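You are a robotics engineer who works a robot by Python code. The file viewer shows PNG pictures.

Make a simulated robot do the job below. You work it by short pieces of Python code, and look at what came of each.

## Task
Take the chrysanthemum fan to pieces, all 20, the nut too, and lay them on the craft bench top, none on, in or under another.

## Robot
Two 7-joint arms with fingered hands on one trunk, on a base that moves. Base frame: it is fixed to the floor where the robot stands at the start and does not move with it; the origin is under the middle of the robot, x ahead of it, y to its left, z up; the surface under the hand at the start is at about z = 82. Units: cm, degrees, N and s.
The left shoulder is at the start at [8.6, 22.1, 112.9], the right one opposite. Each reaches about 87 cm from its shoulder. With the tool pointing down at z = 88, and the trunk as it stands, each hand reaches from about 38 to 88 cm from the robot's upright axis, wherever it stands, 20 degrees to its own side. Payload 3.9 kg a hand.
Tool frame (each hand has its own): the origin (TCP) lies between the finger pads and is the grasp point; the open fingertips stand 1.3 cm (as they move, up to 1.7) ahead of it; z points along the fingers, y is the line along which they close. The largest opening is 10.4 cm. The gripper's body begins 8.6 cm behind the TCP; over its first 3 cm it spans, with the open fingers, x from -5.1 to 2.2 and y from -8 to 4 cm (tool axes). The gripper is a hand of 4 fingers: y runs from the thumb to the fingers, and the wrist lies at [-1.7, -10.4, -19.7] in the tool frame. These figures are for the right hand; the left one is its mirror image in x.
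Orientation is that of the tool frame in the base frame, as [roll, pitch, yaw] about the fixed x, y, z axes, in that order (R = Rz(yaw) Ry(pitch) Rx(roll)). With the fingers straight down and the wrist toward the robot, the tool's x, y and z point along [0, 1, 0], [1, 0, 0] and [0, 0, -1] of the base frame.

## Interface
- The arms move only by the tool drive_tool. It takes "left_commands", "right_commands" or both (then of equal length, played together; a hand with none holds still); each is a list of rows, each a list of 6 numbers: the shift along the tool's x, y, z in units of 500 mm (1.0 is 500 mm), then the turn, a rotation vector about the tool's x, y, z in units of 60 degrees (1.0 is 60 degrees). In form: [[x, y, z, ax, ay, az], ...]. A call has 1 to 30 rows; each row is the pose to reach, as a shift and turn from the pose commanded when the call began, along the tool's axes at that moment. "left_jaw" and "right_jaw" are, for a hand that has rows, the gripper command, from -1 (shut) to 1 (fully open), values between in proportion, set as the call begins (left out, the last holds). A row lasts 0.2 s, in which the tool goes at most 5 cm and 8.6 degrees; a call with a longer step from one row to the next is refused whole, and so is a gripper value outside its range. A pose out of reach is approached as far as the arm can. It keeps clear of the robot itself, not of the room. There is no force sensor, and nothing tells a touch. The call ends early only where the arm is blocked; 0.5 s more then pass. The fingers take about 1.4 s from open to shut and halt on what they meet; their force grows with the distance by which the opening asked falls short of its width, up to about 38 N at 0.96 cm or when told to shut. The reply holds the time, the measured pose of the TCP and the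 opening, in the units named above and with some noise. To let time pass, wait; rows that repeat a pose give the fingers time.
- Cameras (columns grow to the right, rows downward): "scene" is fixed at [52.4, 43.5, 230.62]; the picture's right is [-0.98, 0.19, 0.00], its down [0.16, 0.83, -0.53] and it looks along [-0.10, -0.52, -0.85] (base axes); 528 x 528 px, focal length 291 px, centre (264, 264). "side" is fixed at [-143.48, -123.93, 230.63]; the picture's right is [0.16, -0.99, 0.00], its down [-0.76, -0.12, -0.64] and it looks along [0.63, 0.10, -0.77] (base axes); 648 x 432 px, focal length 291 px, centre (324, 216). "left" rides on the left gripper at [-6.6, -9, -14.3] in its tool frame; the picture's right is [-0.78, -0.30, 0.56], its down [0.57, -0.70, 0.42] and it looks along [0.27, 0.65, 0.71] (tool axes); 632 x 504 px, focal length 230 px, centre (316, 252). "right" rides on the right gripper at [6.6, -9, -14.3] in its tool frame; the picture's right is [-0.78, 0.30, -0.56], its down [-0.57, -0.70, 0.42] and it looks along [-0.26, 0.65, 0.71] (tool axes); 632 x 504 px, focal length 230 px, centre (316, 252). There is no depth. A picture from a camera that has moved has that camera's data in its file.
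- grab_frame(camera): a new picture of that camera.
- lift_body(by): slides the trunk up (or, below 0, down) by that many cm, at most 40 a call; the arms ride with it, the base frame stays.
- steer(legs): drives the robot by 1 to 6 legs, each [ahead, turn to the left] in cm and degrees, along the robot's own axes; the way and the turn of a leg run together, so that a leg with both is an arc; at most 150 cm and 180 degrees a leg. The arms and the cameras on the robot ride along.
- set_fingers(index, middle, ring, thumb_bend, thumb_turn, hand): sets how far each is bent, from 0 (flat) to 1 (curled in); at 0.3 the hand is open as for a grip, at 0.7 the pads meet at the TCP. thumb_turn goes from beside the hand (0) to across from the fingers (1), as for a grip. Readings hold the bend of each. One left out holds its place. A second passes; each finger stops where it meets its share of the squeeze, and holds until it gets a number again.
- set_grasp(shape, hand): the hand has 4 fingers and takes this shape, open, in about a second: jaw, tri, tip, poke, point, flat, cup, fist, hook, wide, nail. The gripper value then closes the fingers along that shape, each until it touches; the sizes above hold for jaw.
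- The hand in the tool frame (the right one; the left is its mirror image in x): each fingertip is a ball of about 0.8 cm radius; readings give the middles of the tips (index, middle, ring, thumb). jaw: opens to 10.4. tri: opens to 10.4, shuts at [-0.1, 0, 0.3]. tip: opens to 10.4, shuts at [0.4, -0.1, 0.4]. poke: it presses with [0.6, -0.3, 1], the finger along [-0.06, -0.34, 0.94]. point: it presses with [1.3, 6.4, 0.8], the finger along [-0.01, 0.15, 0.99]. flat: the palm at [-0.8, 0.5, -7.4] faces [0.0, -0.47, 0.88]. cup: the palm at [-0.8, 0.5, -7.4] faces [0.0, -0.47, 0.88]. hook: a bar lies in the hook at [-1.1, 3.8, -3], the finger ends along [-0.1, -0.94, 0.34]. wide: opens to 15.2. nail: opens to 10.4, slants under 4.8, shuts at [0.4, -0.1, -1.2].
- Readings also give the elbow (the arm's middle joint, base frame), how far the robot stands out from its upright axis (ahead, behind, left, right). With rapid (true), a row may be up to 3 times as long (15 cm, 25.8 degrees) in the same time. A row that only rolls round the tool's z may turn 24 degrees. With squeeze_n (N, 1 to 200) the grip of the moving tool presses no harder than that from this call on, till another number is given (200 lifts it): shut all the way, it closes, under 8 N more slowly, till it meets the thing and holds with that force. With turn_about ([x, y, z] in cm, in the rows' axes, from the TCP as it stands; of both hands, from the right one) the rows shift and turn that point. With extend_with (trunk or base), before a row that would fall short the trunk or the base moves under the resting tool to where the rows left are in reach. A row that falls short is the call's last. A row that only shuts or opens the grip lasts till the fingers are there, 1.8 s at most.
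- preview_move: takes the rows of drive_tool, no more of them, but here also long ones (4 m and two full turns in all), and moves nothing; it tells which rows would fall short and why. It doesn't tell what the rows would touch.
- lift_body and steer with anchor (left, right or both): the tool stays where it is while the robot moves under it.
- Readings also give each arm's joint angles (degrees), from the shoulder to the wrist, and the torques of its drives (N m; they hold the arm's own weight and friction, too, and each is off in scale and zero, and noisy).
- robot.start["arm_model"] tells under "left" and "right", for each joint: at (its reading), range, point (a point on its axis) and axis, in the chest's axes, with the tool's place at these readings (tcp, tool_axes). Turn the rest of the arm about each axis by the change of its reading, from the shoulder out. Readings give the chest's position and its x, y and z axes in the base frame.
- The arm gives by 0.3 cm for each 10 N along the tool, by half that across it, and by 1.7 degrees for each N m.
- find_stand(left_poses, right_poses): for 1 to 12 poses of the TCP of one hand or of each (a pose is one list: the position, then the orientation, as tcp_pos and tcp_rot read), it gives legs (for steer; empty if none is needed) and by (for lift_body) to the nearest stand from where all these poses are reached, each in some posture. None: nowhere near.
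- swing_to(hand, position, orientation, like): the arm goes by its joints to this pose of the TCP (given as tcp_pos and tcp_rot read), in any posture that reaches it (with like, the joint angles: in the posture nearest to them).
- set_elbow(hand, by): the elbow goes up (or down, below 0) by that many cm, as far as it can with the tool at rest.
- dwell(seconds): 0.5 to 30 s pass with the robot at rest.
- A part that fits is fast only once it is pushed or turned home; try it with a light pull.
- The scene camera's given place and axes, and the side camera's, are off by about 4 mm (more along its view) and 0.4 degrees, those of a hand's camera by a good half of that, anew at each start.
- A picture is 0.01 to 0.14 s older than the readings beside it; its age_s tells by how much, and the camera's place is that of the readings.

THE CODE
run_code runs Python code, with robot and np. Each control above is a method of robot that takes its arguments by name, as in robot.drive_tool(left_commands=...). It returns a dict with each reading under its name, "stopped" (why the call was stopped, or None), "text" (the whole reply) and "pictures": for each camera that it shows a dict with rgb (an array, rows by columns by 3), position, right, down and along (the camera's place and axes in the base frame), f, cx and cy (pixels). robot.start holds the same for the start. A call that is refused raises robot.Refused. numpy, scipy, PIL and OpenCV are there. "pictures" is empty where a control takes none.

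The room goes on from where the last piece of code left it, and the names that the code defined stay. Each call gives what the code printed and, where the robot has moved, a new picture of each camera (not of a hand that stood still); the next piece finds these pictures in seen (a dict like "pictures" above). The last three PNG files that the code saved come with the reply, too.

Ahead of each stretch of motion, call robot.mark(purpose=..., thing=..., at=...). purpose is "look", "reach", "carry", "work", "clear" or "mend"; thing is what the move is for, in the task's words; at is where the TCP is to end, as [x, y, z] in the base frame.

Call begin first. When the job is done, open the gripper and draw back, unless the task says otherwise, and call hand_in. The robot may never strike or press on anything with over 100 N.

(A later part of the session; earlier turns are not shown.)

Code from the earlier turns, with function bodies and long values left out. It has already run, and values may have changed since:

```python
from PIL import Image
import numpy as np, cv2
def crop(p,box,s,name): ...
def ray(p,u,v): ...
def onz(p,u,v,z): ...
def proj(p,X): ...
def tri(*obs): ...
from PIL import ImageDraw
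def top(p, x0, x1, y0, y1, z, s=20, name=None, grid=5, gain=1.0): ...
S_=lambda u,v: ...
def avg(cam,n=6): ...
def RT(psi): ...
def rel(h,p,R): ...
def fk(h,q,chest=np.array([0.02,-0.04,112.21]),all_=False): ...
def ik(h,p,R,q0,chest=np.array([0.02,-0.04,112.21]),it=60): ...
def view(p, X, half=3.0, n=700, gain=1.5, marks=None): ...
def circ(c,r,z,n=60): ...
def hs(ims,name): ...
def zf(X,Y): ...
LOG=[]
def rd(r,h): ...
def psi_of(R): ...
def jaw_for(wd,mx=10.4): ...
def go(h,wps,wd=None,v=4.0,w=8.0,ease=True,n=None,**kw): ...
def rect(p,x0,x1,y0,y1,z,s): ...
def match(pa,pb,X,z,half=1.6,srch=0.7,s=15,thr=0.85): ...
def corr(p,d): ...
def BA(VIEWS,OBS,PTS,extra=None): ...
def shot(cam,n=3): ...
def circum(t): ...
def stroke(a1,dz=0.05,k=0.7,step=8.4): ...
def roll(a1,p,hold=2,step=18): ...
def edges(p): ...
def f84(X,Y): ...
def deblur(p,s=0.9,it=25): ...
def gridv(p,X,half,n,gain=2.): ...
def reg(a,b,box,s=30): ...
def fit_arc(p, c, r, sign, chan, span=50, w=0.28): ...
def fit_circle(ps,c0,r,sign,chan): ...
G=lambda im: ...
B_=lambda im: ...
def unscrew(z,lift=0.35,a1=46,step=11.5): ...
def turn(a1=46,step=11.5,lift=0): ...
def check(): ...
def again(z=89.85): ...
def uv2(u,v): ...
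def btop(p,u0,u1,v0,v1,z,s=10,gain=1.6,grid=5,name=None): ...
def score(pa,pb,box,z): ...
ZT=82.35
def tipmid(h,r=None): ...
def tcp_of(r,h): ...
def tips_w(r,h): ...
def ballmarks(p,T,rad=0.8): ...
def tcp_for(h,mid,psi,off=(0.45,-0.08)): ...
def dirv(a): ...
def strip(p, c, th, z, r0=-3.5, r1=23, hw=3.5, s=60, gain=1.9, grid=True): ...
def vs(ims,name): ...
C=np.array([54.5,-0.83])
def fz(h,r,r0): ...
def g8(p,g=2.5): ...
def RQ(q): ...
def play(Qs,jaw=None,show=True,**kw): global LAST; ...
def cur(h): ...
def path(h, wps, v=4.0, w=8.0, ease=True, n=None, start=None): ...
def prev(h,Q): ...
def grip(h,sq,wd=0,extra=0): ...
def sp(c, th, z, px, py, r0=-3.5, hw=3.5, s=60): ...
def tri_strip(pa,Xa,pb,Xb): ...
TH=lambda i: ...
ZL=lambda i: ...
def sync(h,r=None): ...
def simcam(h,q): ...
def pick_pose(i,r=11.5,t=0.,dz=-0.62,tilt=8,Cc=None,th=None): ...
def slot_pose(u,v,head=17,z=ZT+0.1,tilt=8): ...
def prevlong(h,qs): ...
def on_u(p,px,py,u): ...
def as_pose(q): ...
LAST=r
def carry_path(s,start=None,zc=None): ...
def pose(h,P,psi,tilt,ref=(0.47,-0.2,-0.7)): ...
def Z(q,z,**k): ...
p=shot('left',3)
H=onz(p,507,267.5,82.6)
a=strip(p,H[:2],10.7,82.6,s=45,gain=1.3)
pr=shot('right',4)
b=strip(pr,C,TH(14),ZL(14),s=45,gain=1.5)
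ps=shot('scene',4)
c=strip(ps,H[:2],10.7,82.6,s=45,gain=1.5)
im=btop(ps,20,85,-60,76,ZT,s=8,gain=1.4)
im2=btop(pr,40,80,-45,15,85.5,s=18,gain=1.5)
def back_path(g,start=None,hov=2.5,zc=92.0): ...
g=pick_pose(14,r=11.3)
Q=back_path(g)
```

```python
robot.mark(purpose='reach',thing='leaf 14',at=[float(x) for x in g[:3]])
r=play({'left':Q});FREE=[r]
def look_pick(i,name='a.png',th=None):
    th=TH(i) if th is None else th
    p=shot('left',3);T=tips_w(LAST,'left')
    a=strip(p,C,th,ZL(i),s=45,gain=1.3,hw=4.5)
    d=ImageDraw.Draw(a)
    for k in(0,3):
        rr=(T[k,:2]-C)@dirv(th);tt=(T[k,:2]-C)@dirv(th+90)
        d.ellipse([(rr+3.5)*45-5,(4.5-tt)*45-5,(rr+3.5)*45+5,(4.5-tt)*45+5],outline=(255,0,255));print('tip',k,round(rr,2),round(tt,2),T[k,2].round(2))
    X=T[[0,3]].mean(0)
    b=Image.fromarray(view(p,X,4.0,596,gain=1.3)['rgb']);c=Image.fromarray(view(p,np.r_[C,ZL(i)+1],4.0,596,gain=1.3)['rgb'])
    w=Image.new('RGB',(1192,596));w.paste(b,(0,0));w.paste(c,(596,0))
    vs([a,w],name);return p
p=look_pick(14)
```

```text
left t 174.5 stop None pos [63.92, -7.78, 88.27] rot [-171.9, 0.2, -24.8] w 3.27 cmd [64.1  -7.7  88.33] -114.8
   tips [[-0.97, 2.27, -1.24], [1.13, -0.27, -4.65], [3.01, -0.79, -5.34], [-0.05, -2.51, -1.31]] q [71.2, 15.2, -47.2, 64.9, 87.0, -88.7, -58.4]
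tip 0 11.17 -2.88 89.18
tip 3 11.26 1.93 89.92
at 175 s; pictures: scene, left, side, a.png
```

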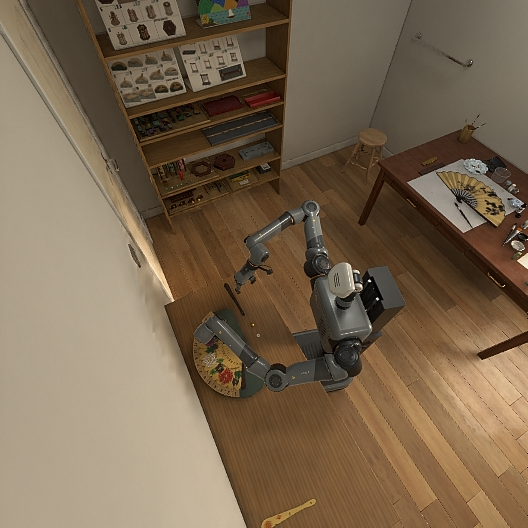

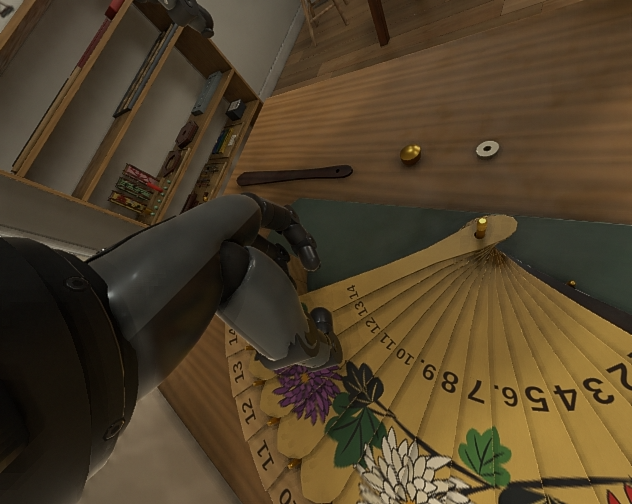

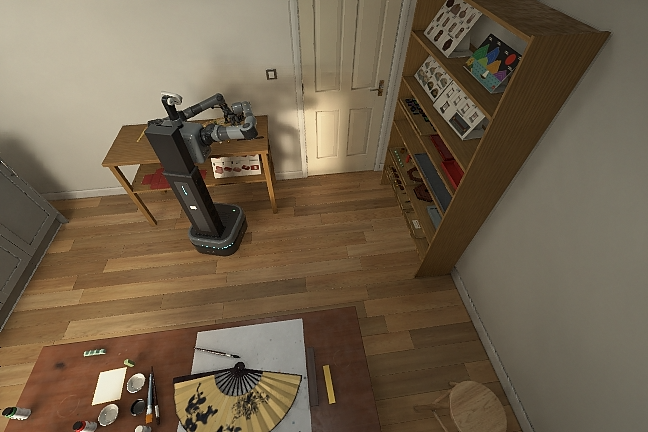

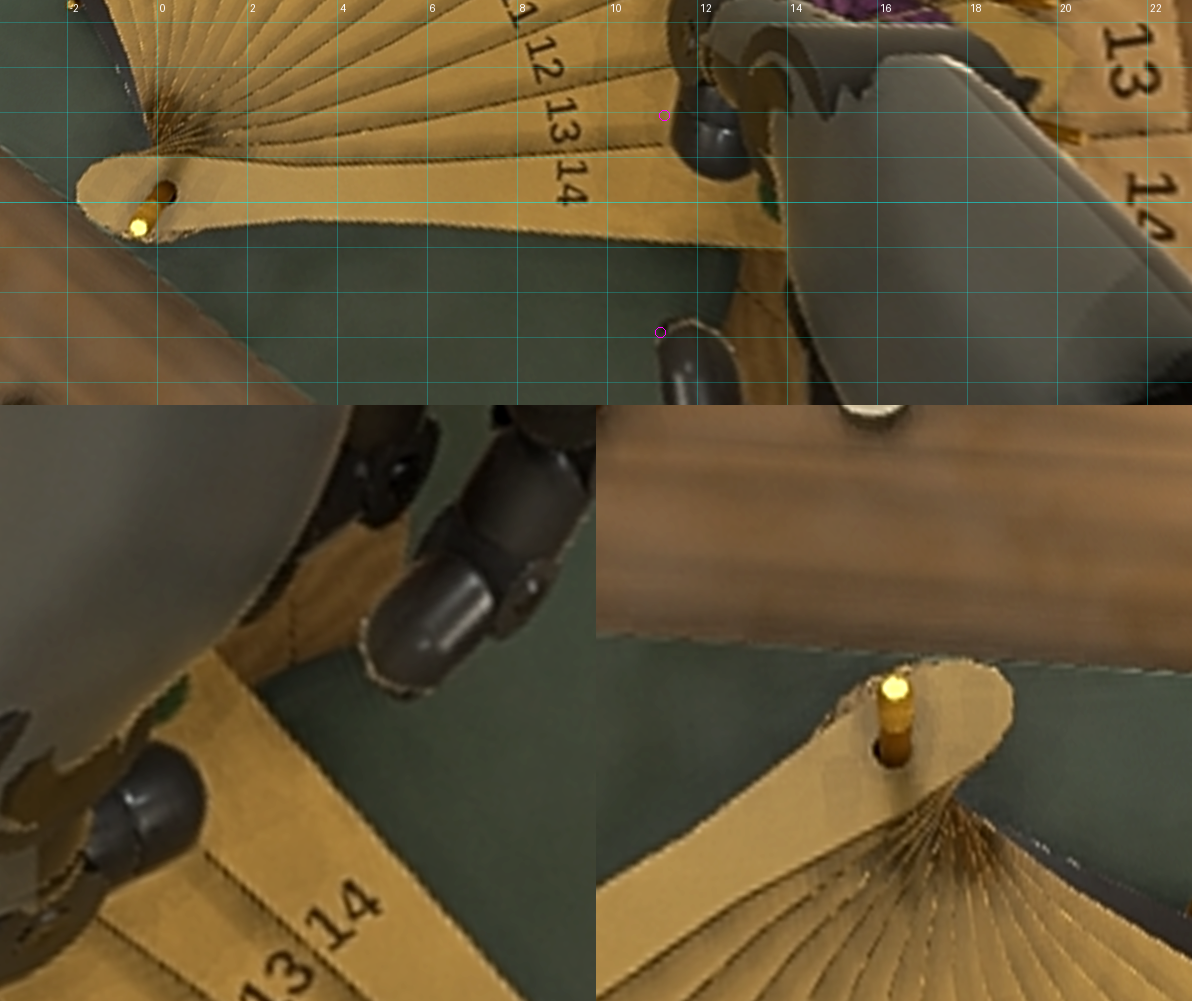

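```python
def descend(g,rows=(1.4,0.5,0.0)):
    return play({'left':np.array([Z(g,g[2]+d) for d in rows])})
def lift_rows(q,ztop):
    zs=[q[2]+0.5,q[2]+1.1,q[2]+1.9]
    while zs[-1]<ztop-0.05: zs.append(min(ztop,zs[-1]+0.9))
    return np.array([Z(q,z) for z in zs])
def look_lift(i,name='a.png',th=None):
    th=TH(i) if th is None else th
    p=shot('left',3);pr=shot('right',3);T=tips_w(LAST,'left');X=T[[0,3]].mean(0)
    a=view(p,X,3.5,500,gain=1.4)['rgb'];b=view(p,np.r_[C,89.5],4.0,500,gain=1.4)['rgb']
    c=view(pr,np.r_[C+7*dirv(th),89.5],12.0,500,gain=1.4)['rgb']
    hs([a,b,c],name);return p,pr
g=pick_pose(14,r=11.3,t=0.25)
r=descend(g);print('F',fz('left',r,FREE)[:2])
r=grip('left',3,wd=1.2)
if 1.3<r['left_gripper_width']<2.3:
    robot.mark(purpose='carry',thing='leaf 14',at=[float(x) for x in slot_pose(67,45)[:3]])
    r=play({'left':lift_rows(cur('left'),91.6)})
p,pr=look_lift(14)
```

```text
left t 175.4 stop None pos [64.16, -7.57, 86.15] rot [-172.0, -0.1, -24.7] w 3.29 cmd [64.24 -7.5  85.83] -114.8
   tips [[-0.97, 2.27, -1.24], [1.13, -0.27, -4.65], [3.01, -0.79, -5.34], [-0.16, -2.55, -1.4]] q [69.7, 14.6, -48.0, 63.5, 85.9, -87.1, -60.3]
F (np.float64(5.229183170513401), np.float64(0.6732299799415924))
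left t 178.1 stop None pos [64.18, -7.56, 86.2] rot [-172.0, -0.1, -24.7] w 1.96 cmd [64.24 -7.5  85.83] -114.8
   tips [[-0.9, 1.52, -1.25], [1.1, -0.29, -5.06], [2.98, -0.69, -5.89], [-0.13, -1.85, -1.37]] q [69.8, 14.6, -48.0, 63.5, 85.9, -87.2, -60.2]
left t 180.2 stop None pos [64.31, -7.46, 91.57] rot [-172.1, 0.0, -24.7] w 1.53 cmd [64.24 -7.5  91.6 ] -114.8
   tips [[-0.77, 1.38, -1.21], [1.12, -0.4, -4.7], [2.95, -0.66, -5.61], [-0.09, -1.64, -1.48]] q [74.5, 16.7, -46.3, 65.2, 89.7, -90.8, -57.0]
at 180 s; pictures: scene, left, side, a.png
```

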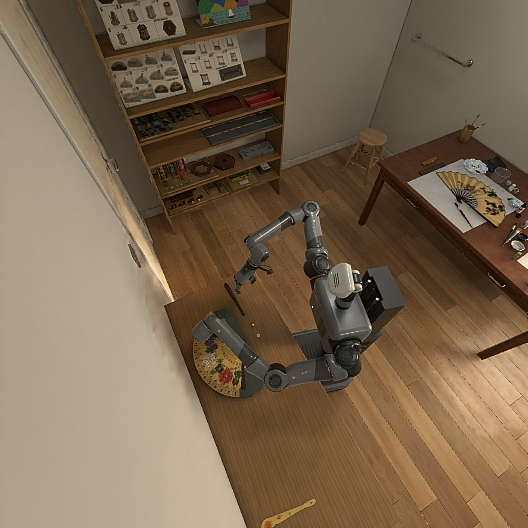

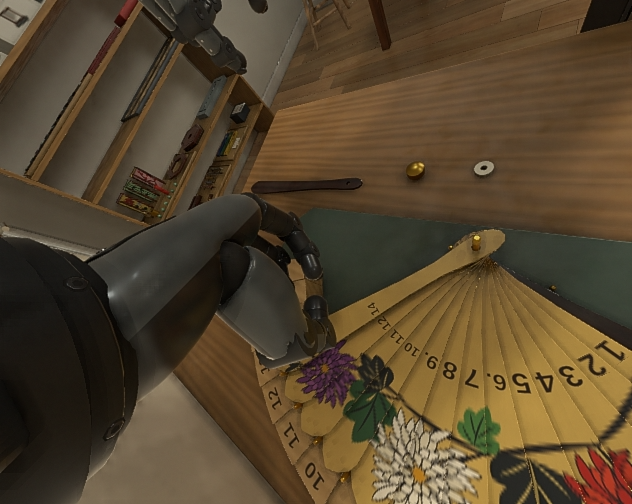

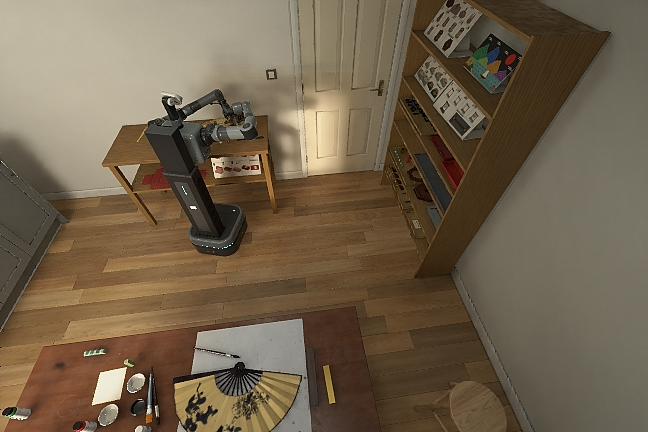

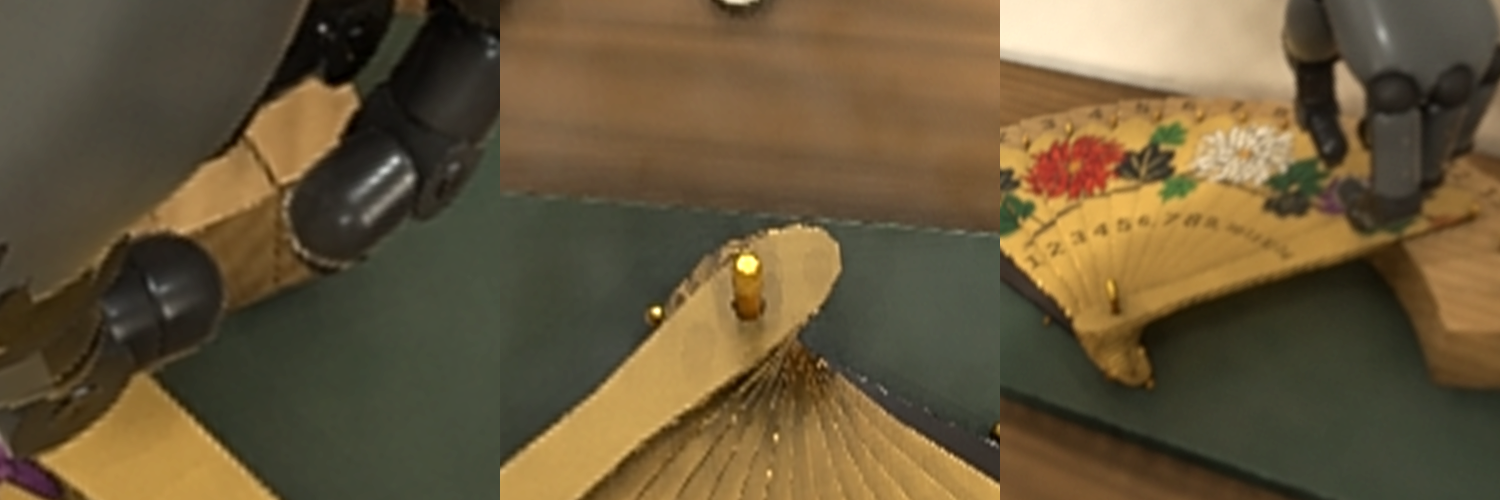

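```python
a=strip(p,C,TH(14),ZL(14),s=45,gain=1.3,hw=4.5)
b=strip(pr,C,TH(14),ZL(14),s=45,gain=1.3,hw=4.5)
c=Image.fromarray(view(pr,np.r_[C+15*dirv(TH(14)),88],7.0,700,gain=1.4)['rgb'])
vs([a,b,c],'a.png')
for r in LOG[-12:]:
    print(r['clock'],r['left_tcp_pos'],r['left_gripper_width'],r['left_fingertips'][0],r['left_fingertips'][3],r['left_bend'])
```

```text
154.4 [57.55, 24.85, 113.46] 9.79 [-1.16, 5.83, 0.26] [0.0, -6.04, 0.1] [0.32, 0.93, 0.95, 0.3, 0.98]
158.5 [63.07, -9.29, 88.53] 3.03 [-0.88, 2.26, -1.2] [0.02, -2.29, -1.31] [0.71, 0.93, 0.95, 0.5, 1.0]
159.5 [63.19, -9.12, 86.19] 3.08 [-0.88, 2.26, -1.2] [-0.06, -2.34, -1.46] [0.71, 0.93, 0.95, 0.5, 1.0]
160.8 [63.27, -9.14, 86.44] 1.79 [-0.81, 1.37, -1.29] [-0.07, -1.92, -1.42] [0.73, 0.95, 0.97, 0.5, 1.0]
161.9 [63.11, -9.25, 88.01] 1.67 [-0.85, 1.26, -1.23] [-0.01, -1.92, -1.25] [0.74, 0.97, 0.99, 0.5, 1.0]
163.0 [63.15, -9.17, 91.16] 1.55 [-0.85, 1.26, -1.23] [-0.01, -1.92, -1.25] [0.74, 0.97, 0.99, 0.5, 1.0]
168.5 [48.84, 67.01, 81.57] 1.48 [-0.78, 1.04, -1.27] [-0.05, -1.64, -1.46] [0.75, 0.97, 0.99, 0.5, 1.0]
170.2 [48.85, 66.84, 84.27] 3.27 [-0.97, 2.27, -1.24] [-0.05, -2.51, -1.31] [0.7, 0.93, 0.95, 0.5, 1.0]
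174.5 [63.92, -7.78, 88.27] 3.27 [-0.97, 2.27, -1.24] [-0.05, -2.51, -1.31] [0.7, 0.93, 0.95, 0.5, 1.0]
175.4 [64.16, -7.57, 86.15] 3.29 [-0.97, 2.27, -1.24] [-0.16, -2.55, -1.4] [0.7, 0.93, 0.95, 0.5, 1.0]
178.1 [64.18, -7.56, 86.2] 1.96 [-0.9, 1.52, -1.25] [-0.13, -1.85, -1.37] [0.73, 0.97, 0.98, 0.5, 1.0]
180.2 [64.31, -7.46, 91.57] 1.53 [-0.77, 1.38, -1.21] [-0.09, -1.64, -1.48] [0.73, 0.94, 0.96, 0.5, 1.0]
at 180 s; pictures: a.png
```

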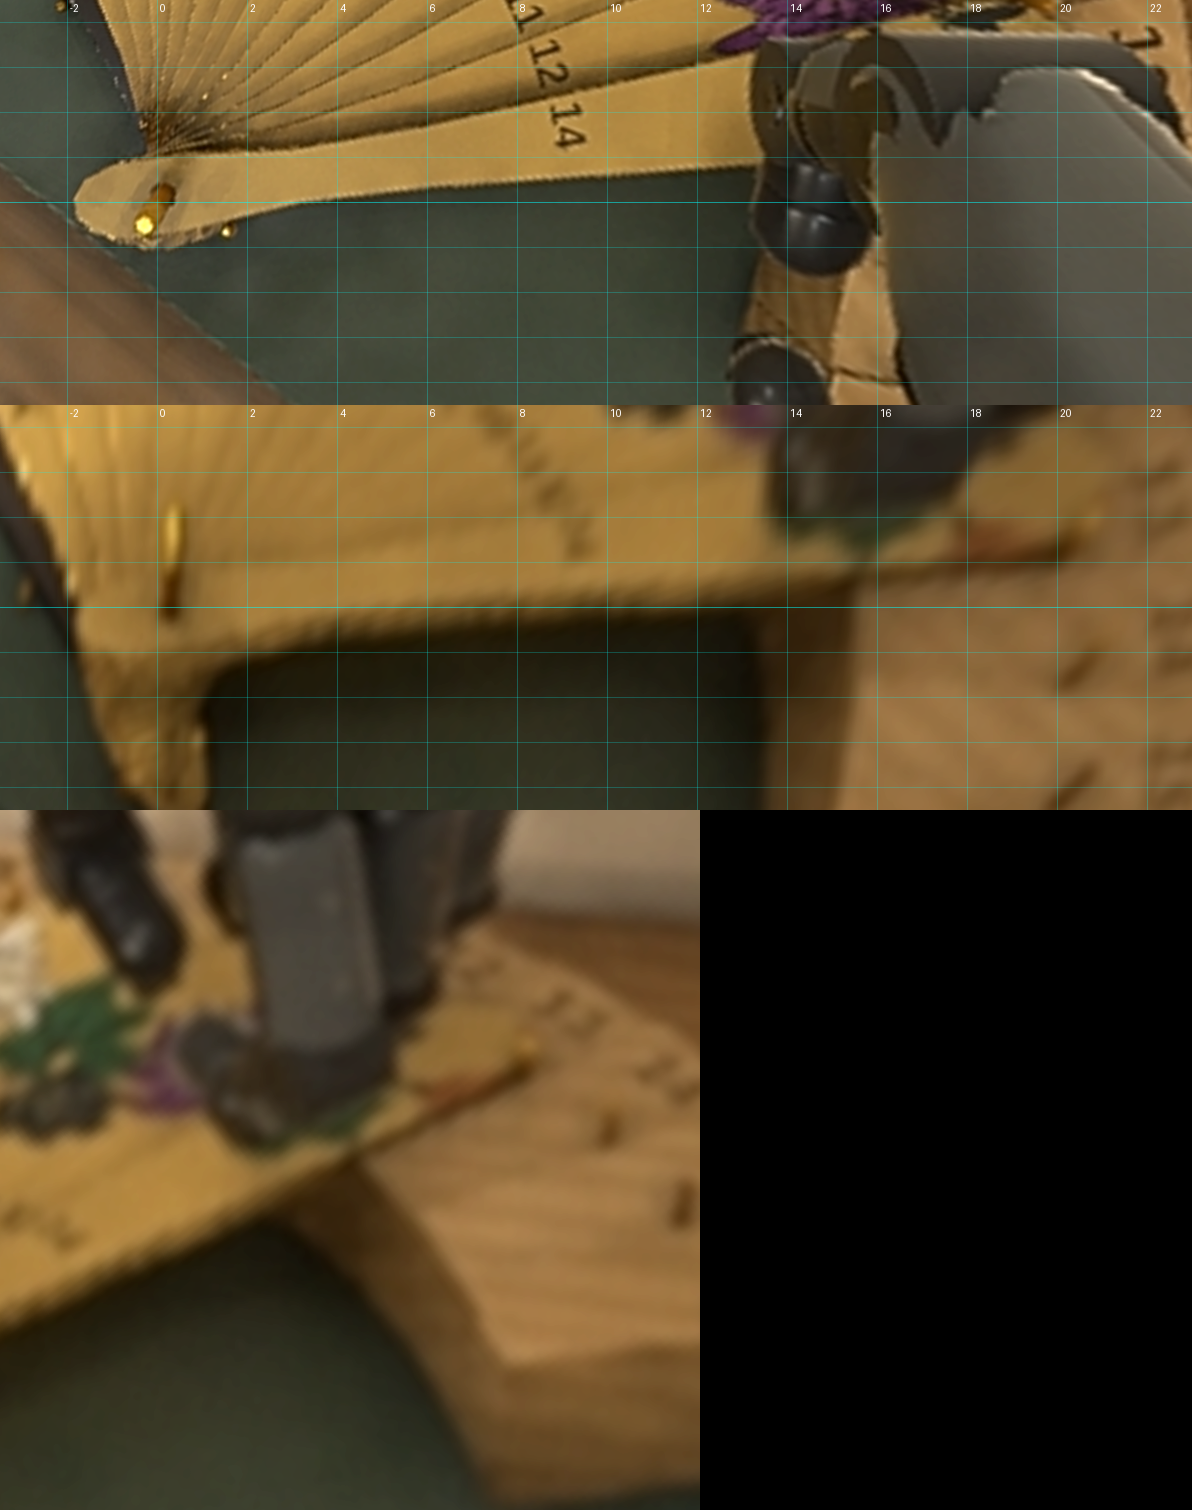

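```python
p=shot('left',6);pr=shot('right',10)
a=strip(p,C,TH(13),ZL(14),s=50,gain=1.5,hw=3.5,grid=False)
prd=dict(pr)
try:
    prd=deblur(pr)
except Exception as e: print(e)
b=Image.fromarray(view(prd,np.r_[C+10*dirv(TH(13)),87.5],11.0,1320,gain=1.4)['rgb'][400:950])
c=Image.fromarray(cv2.resize(np.clip(p['rgb'][215:420,215:520]*1.5,0,255).astype(np.uint8),None,fx=4,fy=4,interpolation=cv2.INTER_CUBIC))
vs([a,b,c],'a.png')
```

```text
at 180 s; pictures: a.png
```

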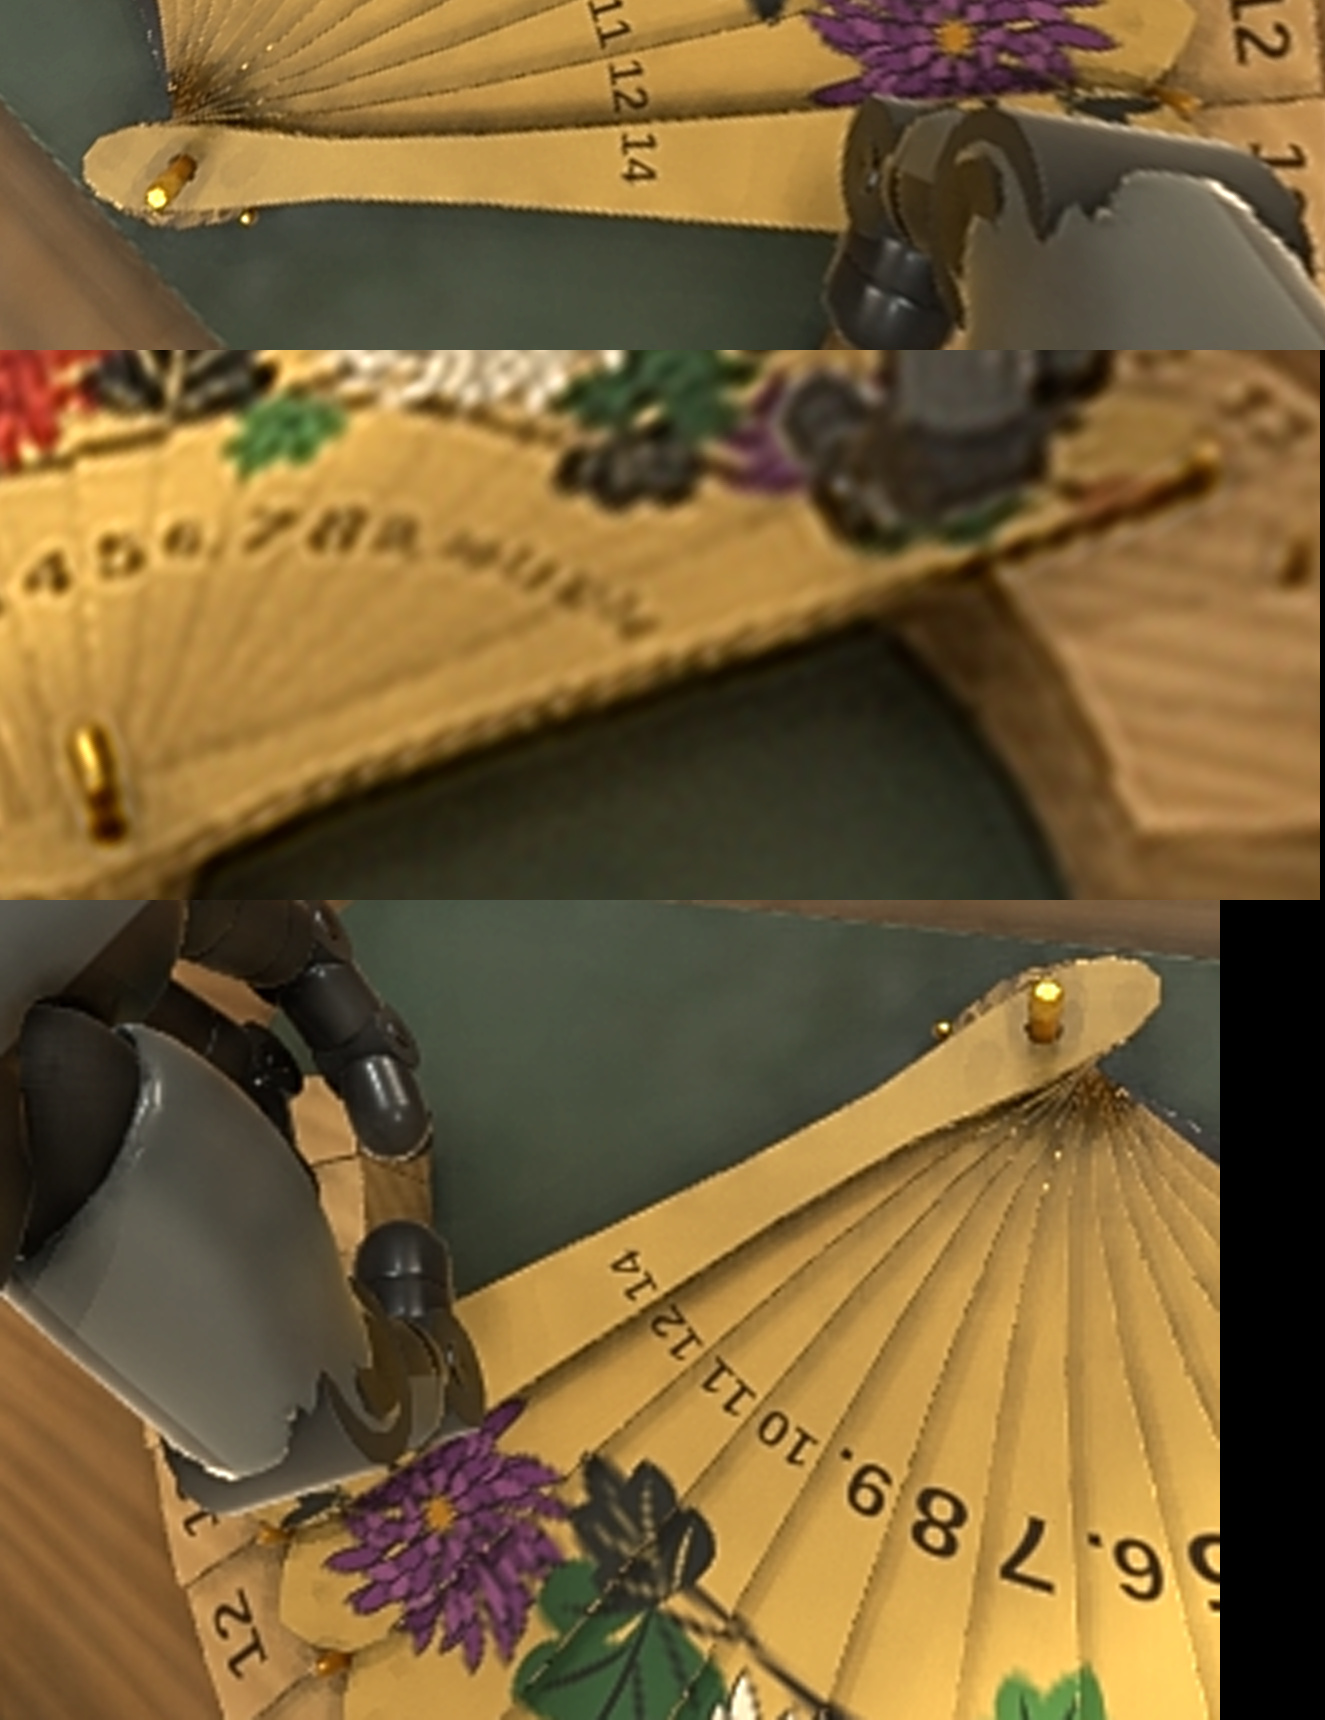

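```python
last=None
for k,r in enumerate(LOG):
    w=r['right_gripper_width'];t=np.array(r['right_fingertips']);P=r['right_tcp_pos']
    if r['clock']>155: break
    print(k,r['clock'],P,np.round(r['right_tcp_rot'],0),w,t[0],t[3],round(np.linalg.norm(t[0]-t[3]),2))
```

```text
0 3.4 [55.08, -6.59, 99.0] [180.   0.  25.] 4.44 [1.05 3.02 0.43] [ 0.11 -3.12  0.32] 6.21
1 5.8 [54.59, -1.02, 92.73] [180.   0. -45.] 3.85 [0.87 2.82 0.48] [ 0.04 -2.92  0.34] 5.8
2 6.8 [54.59, -1.0, 89.72] [180.   0. -45.] 3.85 [0.87 2.82 0.48] [ 0.04 -2.92  0.34] 5.8
3 8.3 [54.62, -0.99, 89.68] [180.   0. -45.] 1.18 [0.77 1.43 0.4 ] [-0.06 -1.89  0.31] 3.42
4 13.3 [54.85, -0.96, 89.58] [-180.    0.  135.] 1.13 [0.81 1.21 0.38] [-0.1  -1.58  0.24] 2.94
5 16.3 [54.64, -0.79, 89.71] [-180.    0.  -45.] 3.76 [0.89 2.61 0.42] [-0.04 -2.7   0.24] 5.39
6 17.8 [54.56, -1.04, 89.54] [-180.    0.  -45.] 1.25 [0.8  1.47 0.4 ] [ 0.09 -1.97  0.3 ] 3.51
7 22.9 [54.62, -0.89, 89.77] [180.   0. 135.] 1.09 [0.82 1.3  0.34] [-0.11 -1.53  0.18] 2.98
8 23.8 [54.55, -0.98, 89.99] [-180.    0.  135.] 1.1 [0.82 1.3  0.34] [-0.11 -1.53  0.18] 2.98
9 24.7 [54.53, -0.91, 89.69] [-180.    0.  135.] 1.07 [0.82 1.3  0.34] [-0.02 -1.46  0.22] 2.89
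10 28.7 [54.53, -0.81, 89.5] [180.  -0. -45.] 3.6 [0.88 2.62 0.4 ] [-0.01 -2.72  0.32] 5.41
11 29.4 [54.64, -0.86, 89.4] [180.  -0. -45.] 2.36 [0.94 2.03 0.4 ] [ 0.   -2.    0.36] 4.14
12 34.7 [54.71, -0.92, 89.54] [180.   0. 135.] 1.09 [0.8  1.46 0.4 ] [ 0.02 -1.38  0.26] 2.95
13 37.7 [54.49, -0.88, 89.47] [180.  -0. -45.] 3.59 [0.89 2.6  0.4 ] [ 0.04 -2.67  0.29] 5.34
14 39.2 [54.53, -0.87, 89.43] [180.   0. -45.] 1.08 [0.83 1.24 0.41] [ 0.   -1.45  0.22] 2.82
15 41.2 [54.52, -0.86, 89.57] [180.   0.   0.] 0.73 [0.83 1.24 0.41] [ 0.02 -1.34  0.18] 2.71
16 45.1 [54.55, -0.86, 89.58] [180.   0. 135.] 0.9 [0.83 1.24 0.41] [-0.11 -1.53  0.19] 2.93
17 46.5 [54.52, -0.85, 89.58] [-180.    0.  135.] 3.74 [0.98 2.61 0.27] [-0.06 -2.68  0.17] 5.39
18 49.2 [54.62, -0.93, 89.73] [-180.    0.  -45.] 3.75 [0.98 2.61 0.27] [ 0.04 -2.64  0.22] 5.33
19 51.3 [54.48, -0.82, 89.67] [-180.    0.  -45.] 1.23 [0.88 1.4  0.4 ] [ 0.06 -1.41  0.22] 2.93
20 55.3 [54.51, -1.0, 89.91] [-180.    0.  136.] 1.19 [0.85 1.33 0.28] [ 0.06 -1.41  0.22] 2.85
21 58.3 [54.61, -0.86, 89.83] [180.   0. -56.] 3.72 [0.88 2.64 0.39] [-0.03 -2.7   0.34] 5.42
22 60.0 [54.72, -0.75, 89.75] [180.   0. -56.] 1.52 [0.89 1.2  0.29] [ 0.05 -1.59  0.26] 2.91
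23 64.2 [54.61, -0.81, 90.15] [-180.    0.  136.] 1.21 [0.89 1.2  0.29] [-0.16 -1.53  0.19] 2.93
24 65.5 [54.6, -0.94, 89.75] [-180.    0.  136.] 3.32 [0.91 2.5  0.4 ] [-0.16 -2.65  0.33] 5.26
25 68.0 [54.52, -0.8, 89.81] [-180.    0.  -45.] 3.44 [0.91 2.5  0.4 ] [-0.16 -2.65  0.33] 5.26
26 69.3 [54.55, -0.81, 89.8] [180.   0. -45.] 1.24 [0.78 1.39 0.38] [ 0.02 -1.98  0.32] 3.46
27 73.3 [54.64, -0.94, 90.05] [-180.   -0.  136.] 0.94 [0.8  1.14 0.38] [ 0.01 -1.58  0.26] 2.83
28 76.3 [54.47, -0.79, 89.81] [180.  -0. -56.] 3.66 [0.89 2.64 0.38] [-0.05 -2.63  0.3 ] 5.35
29 78.0 [54.57, -0.91, 89.87] [180.  -0. -56.] 1.2 [0.73 1.37 0.45] [ 0.   -1.62  0.26] 3.08
30 82.2 [54.58, -0.88, 90.24] [-180.    0.  136.] 1.11 [0.73 1.37 0.45] [-0.2  -1.49  0.16] 3.02
31 85.4 [54.57, -0.85, 89.98] [-180.   -0.  -56.] 3.67 [0.87 2.63 0.36] [-0.03 -2.72  0.13] 5.43
32 86.9 [54.59, -0.9, 89.95] [180.  -0. -56.] 1.32 [0.79 1.26 0.38] [ 0.   -1.76  0.2 ] 3.13
33 91.2 [54.55, -0.9, 90.35] [180.   0. 136.] 1.09 [0.79 1.26 0.38] [ 0.02 -1.72  0.24] 3.08
34 91.9 [54.62, -0.9, 90.6] [-180.    0.  136.] 1.09 [0.79 1.26 0.38] [ 0.02 -1.72  0.24] 3.08
35 92.9 [54.6, -1.01, 93.37] [180.   0. 136.] 1.09 [0.79 1.26 0.38] [ 0.02 -1.72  0.24] 3.08
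36 95.6 [47.45, -11.54, 83.87] [180.   0.  90.] 1.1 [0.79 1.26 0.38] [ 0.02 -1.72  0.24] 3.08
37 96.1 [47.46, -11.64, 83.61] [-180.    0.   90.] 1.1 [0.79 1.26 0.38] [ 0.02 -1.72  0.24] 3.08
38 99.4 [50.04, -7.91, 92.42] [-180.    0.   68.] 3.6 [0.81 2.57 0.42] [-0.03 -2.7   0.27] 5.34
39 105.2 [54.16, -1.07, 91.64] [-180.    0.   38.] 3.07 [ 0.96  2.16 -1.1 ] [ 0.02 -2.31 -1.42] 4.58
40 106.7 [54.18, -1.07, 87.56] [-180.    0.   38.] 2.73 [ 0.91  2.07 -1.24] [ 0.09 -2.18 -1.28] 4.33
41 107.5 [54.19, -1.11, 87.41] [-180.    0.   38.] 1.34 [ 0.78  1.08 -1.28] [ 0.13 -1.6  -1.36] 2.76
42 109.0 [54.14, -1.19, 90.73] [-180.    0.   38.] 0.88 [ 0.79  0.92 -1.16] [ 0.13 -1.6  -1.36] 2.61
43 111.9 [45.48, -5.52, 81.98] [180.   0.  90.] 0.88 [ 0.79  0.92 -1.16] [ 0.13 -1.6  -1.36] 2.61
44 113.0 [45.51, -5.43, 82.6] [180.   0.  90.] 2.9 [ 0.92  2.09 -1.14] [ 0.07 -2.27 -1.25] 4.44
45 115.0 [61.28, -9.42, 89.36] [180.   0. 121.] 2.91 [ 0.92  2.09 -1.14] [ 0.07 -2.27 -1.25] 4.44
46 115.9 [61.45, -9.49, 87.19] [-180.    0.  121.] 2.91 [ 0.92  2.09 -1.14] [ 0.07 -2.27 -1.25] 4.44
47 117.4 [61.45, -9.48, 87.22] [-180.    0.  121.] 0.67 [ 0.78  0.64 -1.32] [ 0.04 -1.26 -1.44] 2.04
48 119.8 [61.32, -9.55, 86.94] [180.  -0. 121.] 2.88 [ 0.9   2.04 -1.19] [ 0.   -2.26 -1.27] 4.39
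49 121.2 [61.37, -9.6, 87.03] [180.  -0. 121.] 1.34 [ 0.79  1.09 -1.19] [ 0.08 -1.65 -1.35] 2.84
50 124.1 [61.7, -9.34, 86.81] [180.  -0. 121.] 2.84 [ 0.88  2.1  -1.16] [-0.04 -2.33 -1.33] 4.53
51 126.9 [61.66, -9.38, 86.84] [180.  -0. 121.] 1.0 [ 0.75  1.01 -1.2 ] [-0.04 -1.5  -1.24] 2.63
52 130.5 [61.57, -9.52, 86.52] [172.  -0. 121.] 3.03 [ 0.92  2.23 -1.27] [ 0.02 -2.45 -1.26] 4.77
53 136.6 [61.54, -9.58, 86.65] [172.  -0. 121.] 1.04 [ 0.81  0.97 -1.23] [ 0.05 -1.64 -1.14] 2.72
54 137.9 [61.55, -9.51, 87.8] [172.  -0. 121.] 0.46 [ 0.74  0.6  -1.3 ] [ 0.18 -1.23 -1.34] 1.91
55 139.3 [61.54, -9.4, 90.9] [172.   0. 122.] 0.01 [ 0.75  0.38 -1.18] [-0.02 -1.04 -1.25] 1.62
56 141.9 [54.02, -29.94, 81.68] [172.   0.  93.] 0.0 [ 0.69  0.43 -1.25] [-0.06 -1.02 -1.34] 1.63
57 144.9 [53.44, -30.7, 91.61] [178.   0. 106.] 2.54 [ 0.79  1.89 -1.25] [ 0.09 -2.07 -1.29] 4.02
58 146.9 [51.44, -29.81, 81.72] [-180.    0.   90.] 2.46 [ 0.93  1.92 -1.26] [ 0.09 -2.07 -1.29] 4.08
59 148.1 [51.48, -29.82, 81.84] [-180.    0.   90.] 4.64 [ 1.04  3.35 -1.16] [ 0.01 -3.09 -1.3 ] 6.52
60 149.0 [50.65, -29.65, 83.35] [179.  -0.  90.] 6.75 [1.09 3.99 0.29] [-0.03 -4.11 -0.04] 8.18
61 150.2 [50.67, -29.85, 85.09] [-180.   -0.   90.] 6.6 [ 1.13  3.92 -0.02] [-0.03 -4.11 -0.04] 8.11
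62 152.0 [42.99, -25.17, 99.86] [-180.   -0.  112.] 6.6 [ 1.13  3.92 -0.02] [-0.03 -4.11 -0.04] 8.11
63 154.4 [47.89, -25.09, 99.89] [-180.   -0.  112.] 6.6 [ 1.13  3.92 -0.02] [-0.03 -4.11 -0.04] 8.11
at 180 s; pictures: none, as the robot has not moved
```

```python
g=pick_pose(13,r=11.3,t=0.15,dz=-0.54,th=TH(13)-0.4)
robot.mark(purpose='mend',thing='leaf 14',at=[float(x) for x in g[:3]])
Q=path('left',[tuple(Z(g,g[2]+2.8))+(1.5,)],w=4)
Q=np.r_[Q,[Z(g,g[2]+d) for d in (1.4,0.5,0)]];print(Q.round(2))
r=play({'left':Q},{'left':jaw_for(3.2)});print('F',fz('left',r,FREE)[:2])
def close_look(i,th,name='a.png'):
    p=shot('left',3);pr=shot('right',4);T=tips_w(LAST,'left');X=T[[0,3]].mean(0)-[0,0,0.6]
    a=view(p,X,3.0,500,gain=1.5)['rgb'];b=view(p,np.r_[C,88],3.0,500,gain=1.4)['rgb']
    c=view(deblur(pr),X,5.0,500,gain=1.4)['rgb']
    w=Image.fromarray(np.hstack([a,b,c]))
    s=strip(p,C,th,ZL(i),s=56,gain=1.4,hw=3)
    vs([w,s],name);return p,pr
p0,pr0=close_look(14,TH(13),'a.png')
r=grip('left',4,wd=0)
p1,pr1=close_look(14,TH(13),'b.png')
q=cur('left');e=-dirv(TH(13))
r=play({'left':np.array([q+[0,0,0.4,0,0],q+np.r_[0.03*e,0.8,0,0]])})
p2,pr2=close_look(14,TH(13),'c.png')
```

```text
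[[  64.51   -7.05   90.55 -112.1     8.  ]
 [  64.78   -6.6    89.51 -109.4     8.  ]
 [  65.04   -6.15   88.46 -106.7     8.  ]
 [  65.04   -6.15   87.06 -106.7     8.  ]
 [  65.04   -6.15   86.16 -106.7     8.  ]
 [  65.04   -6.15   85.66 -106.7     8.  ]]
left t 181.6 stop None pos [65.03, -6.11, 85.9] rot [-172.1, -0.1, -16.5] w 3.28 cmd [65.04 -6.15 85.66] -106.7
   tips [[-0.9, 2.28, -1.16], [1.11, -0.43, -4.58], [2.97, -0.71, -5.42], [-0.02, -2.61, -1.39]] q [67.9, 18.0, -48.3, 67.5, 84.8, -84.1, -52.8]
F (np.float64(3.7516572495987965), np.float64(0.6472588128731637))
left t 183.2 stop None pos [64.91, -6.19, 85.96] rot [-172.0, -0.1, -16.5] w 1.63 cmd [65.04 -6.15 85.66] -106.7
   tips [[-0.83, 1.35, -1.07], [1.1, -0.34, -5.09], [3.0, -0.77, -5.91], [-0.11, -1.98, -1.39]] q [68.0, 18.0, -48.3, 67.4, 84.7, -84.1, -52.8]
left t 184.3 stop None pos [64.9, -6.25, 86.55] rot [-172.0, 0.2, -16.7] w 1.2 cmd [65.01 -6.13 86.46] -106.7
   tips [[-0.8, 1.06, -1.23], [1.1, -0.45, -5.29], [3.0, -0.63, -6.07], [-0.09, -1.73, -1.4]] q [68.3, 18.2, -48.0, 67.9, 85.0, -84.6, -52.3]
at 184 s; pictures: scene, left, side, a.png, b.png, c.png
```

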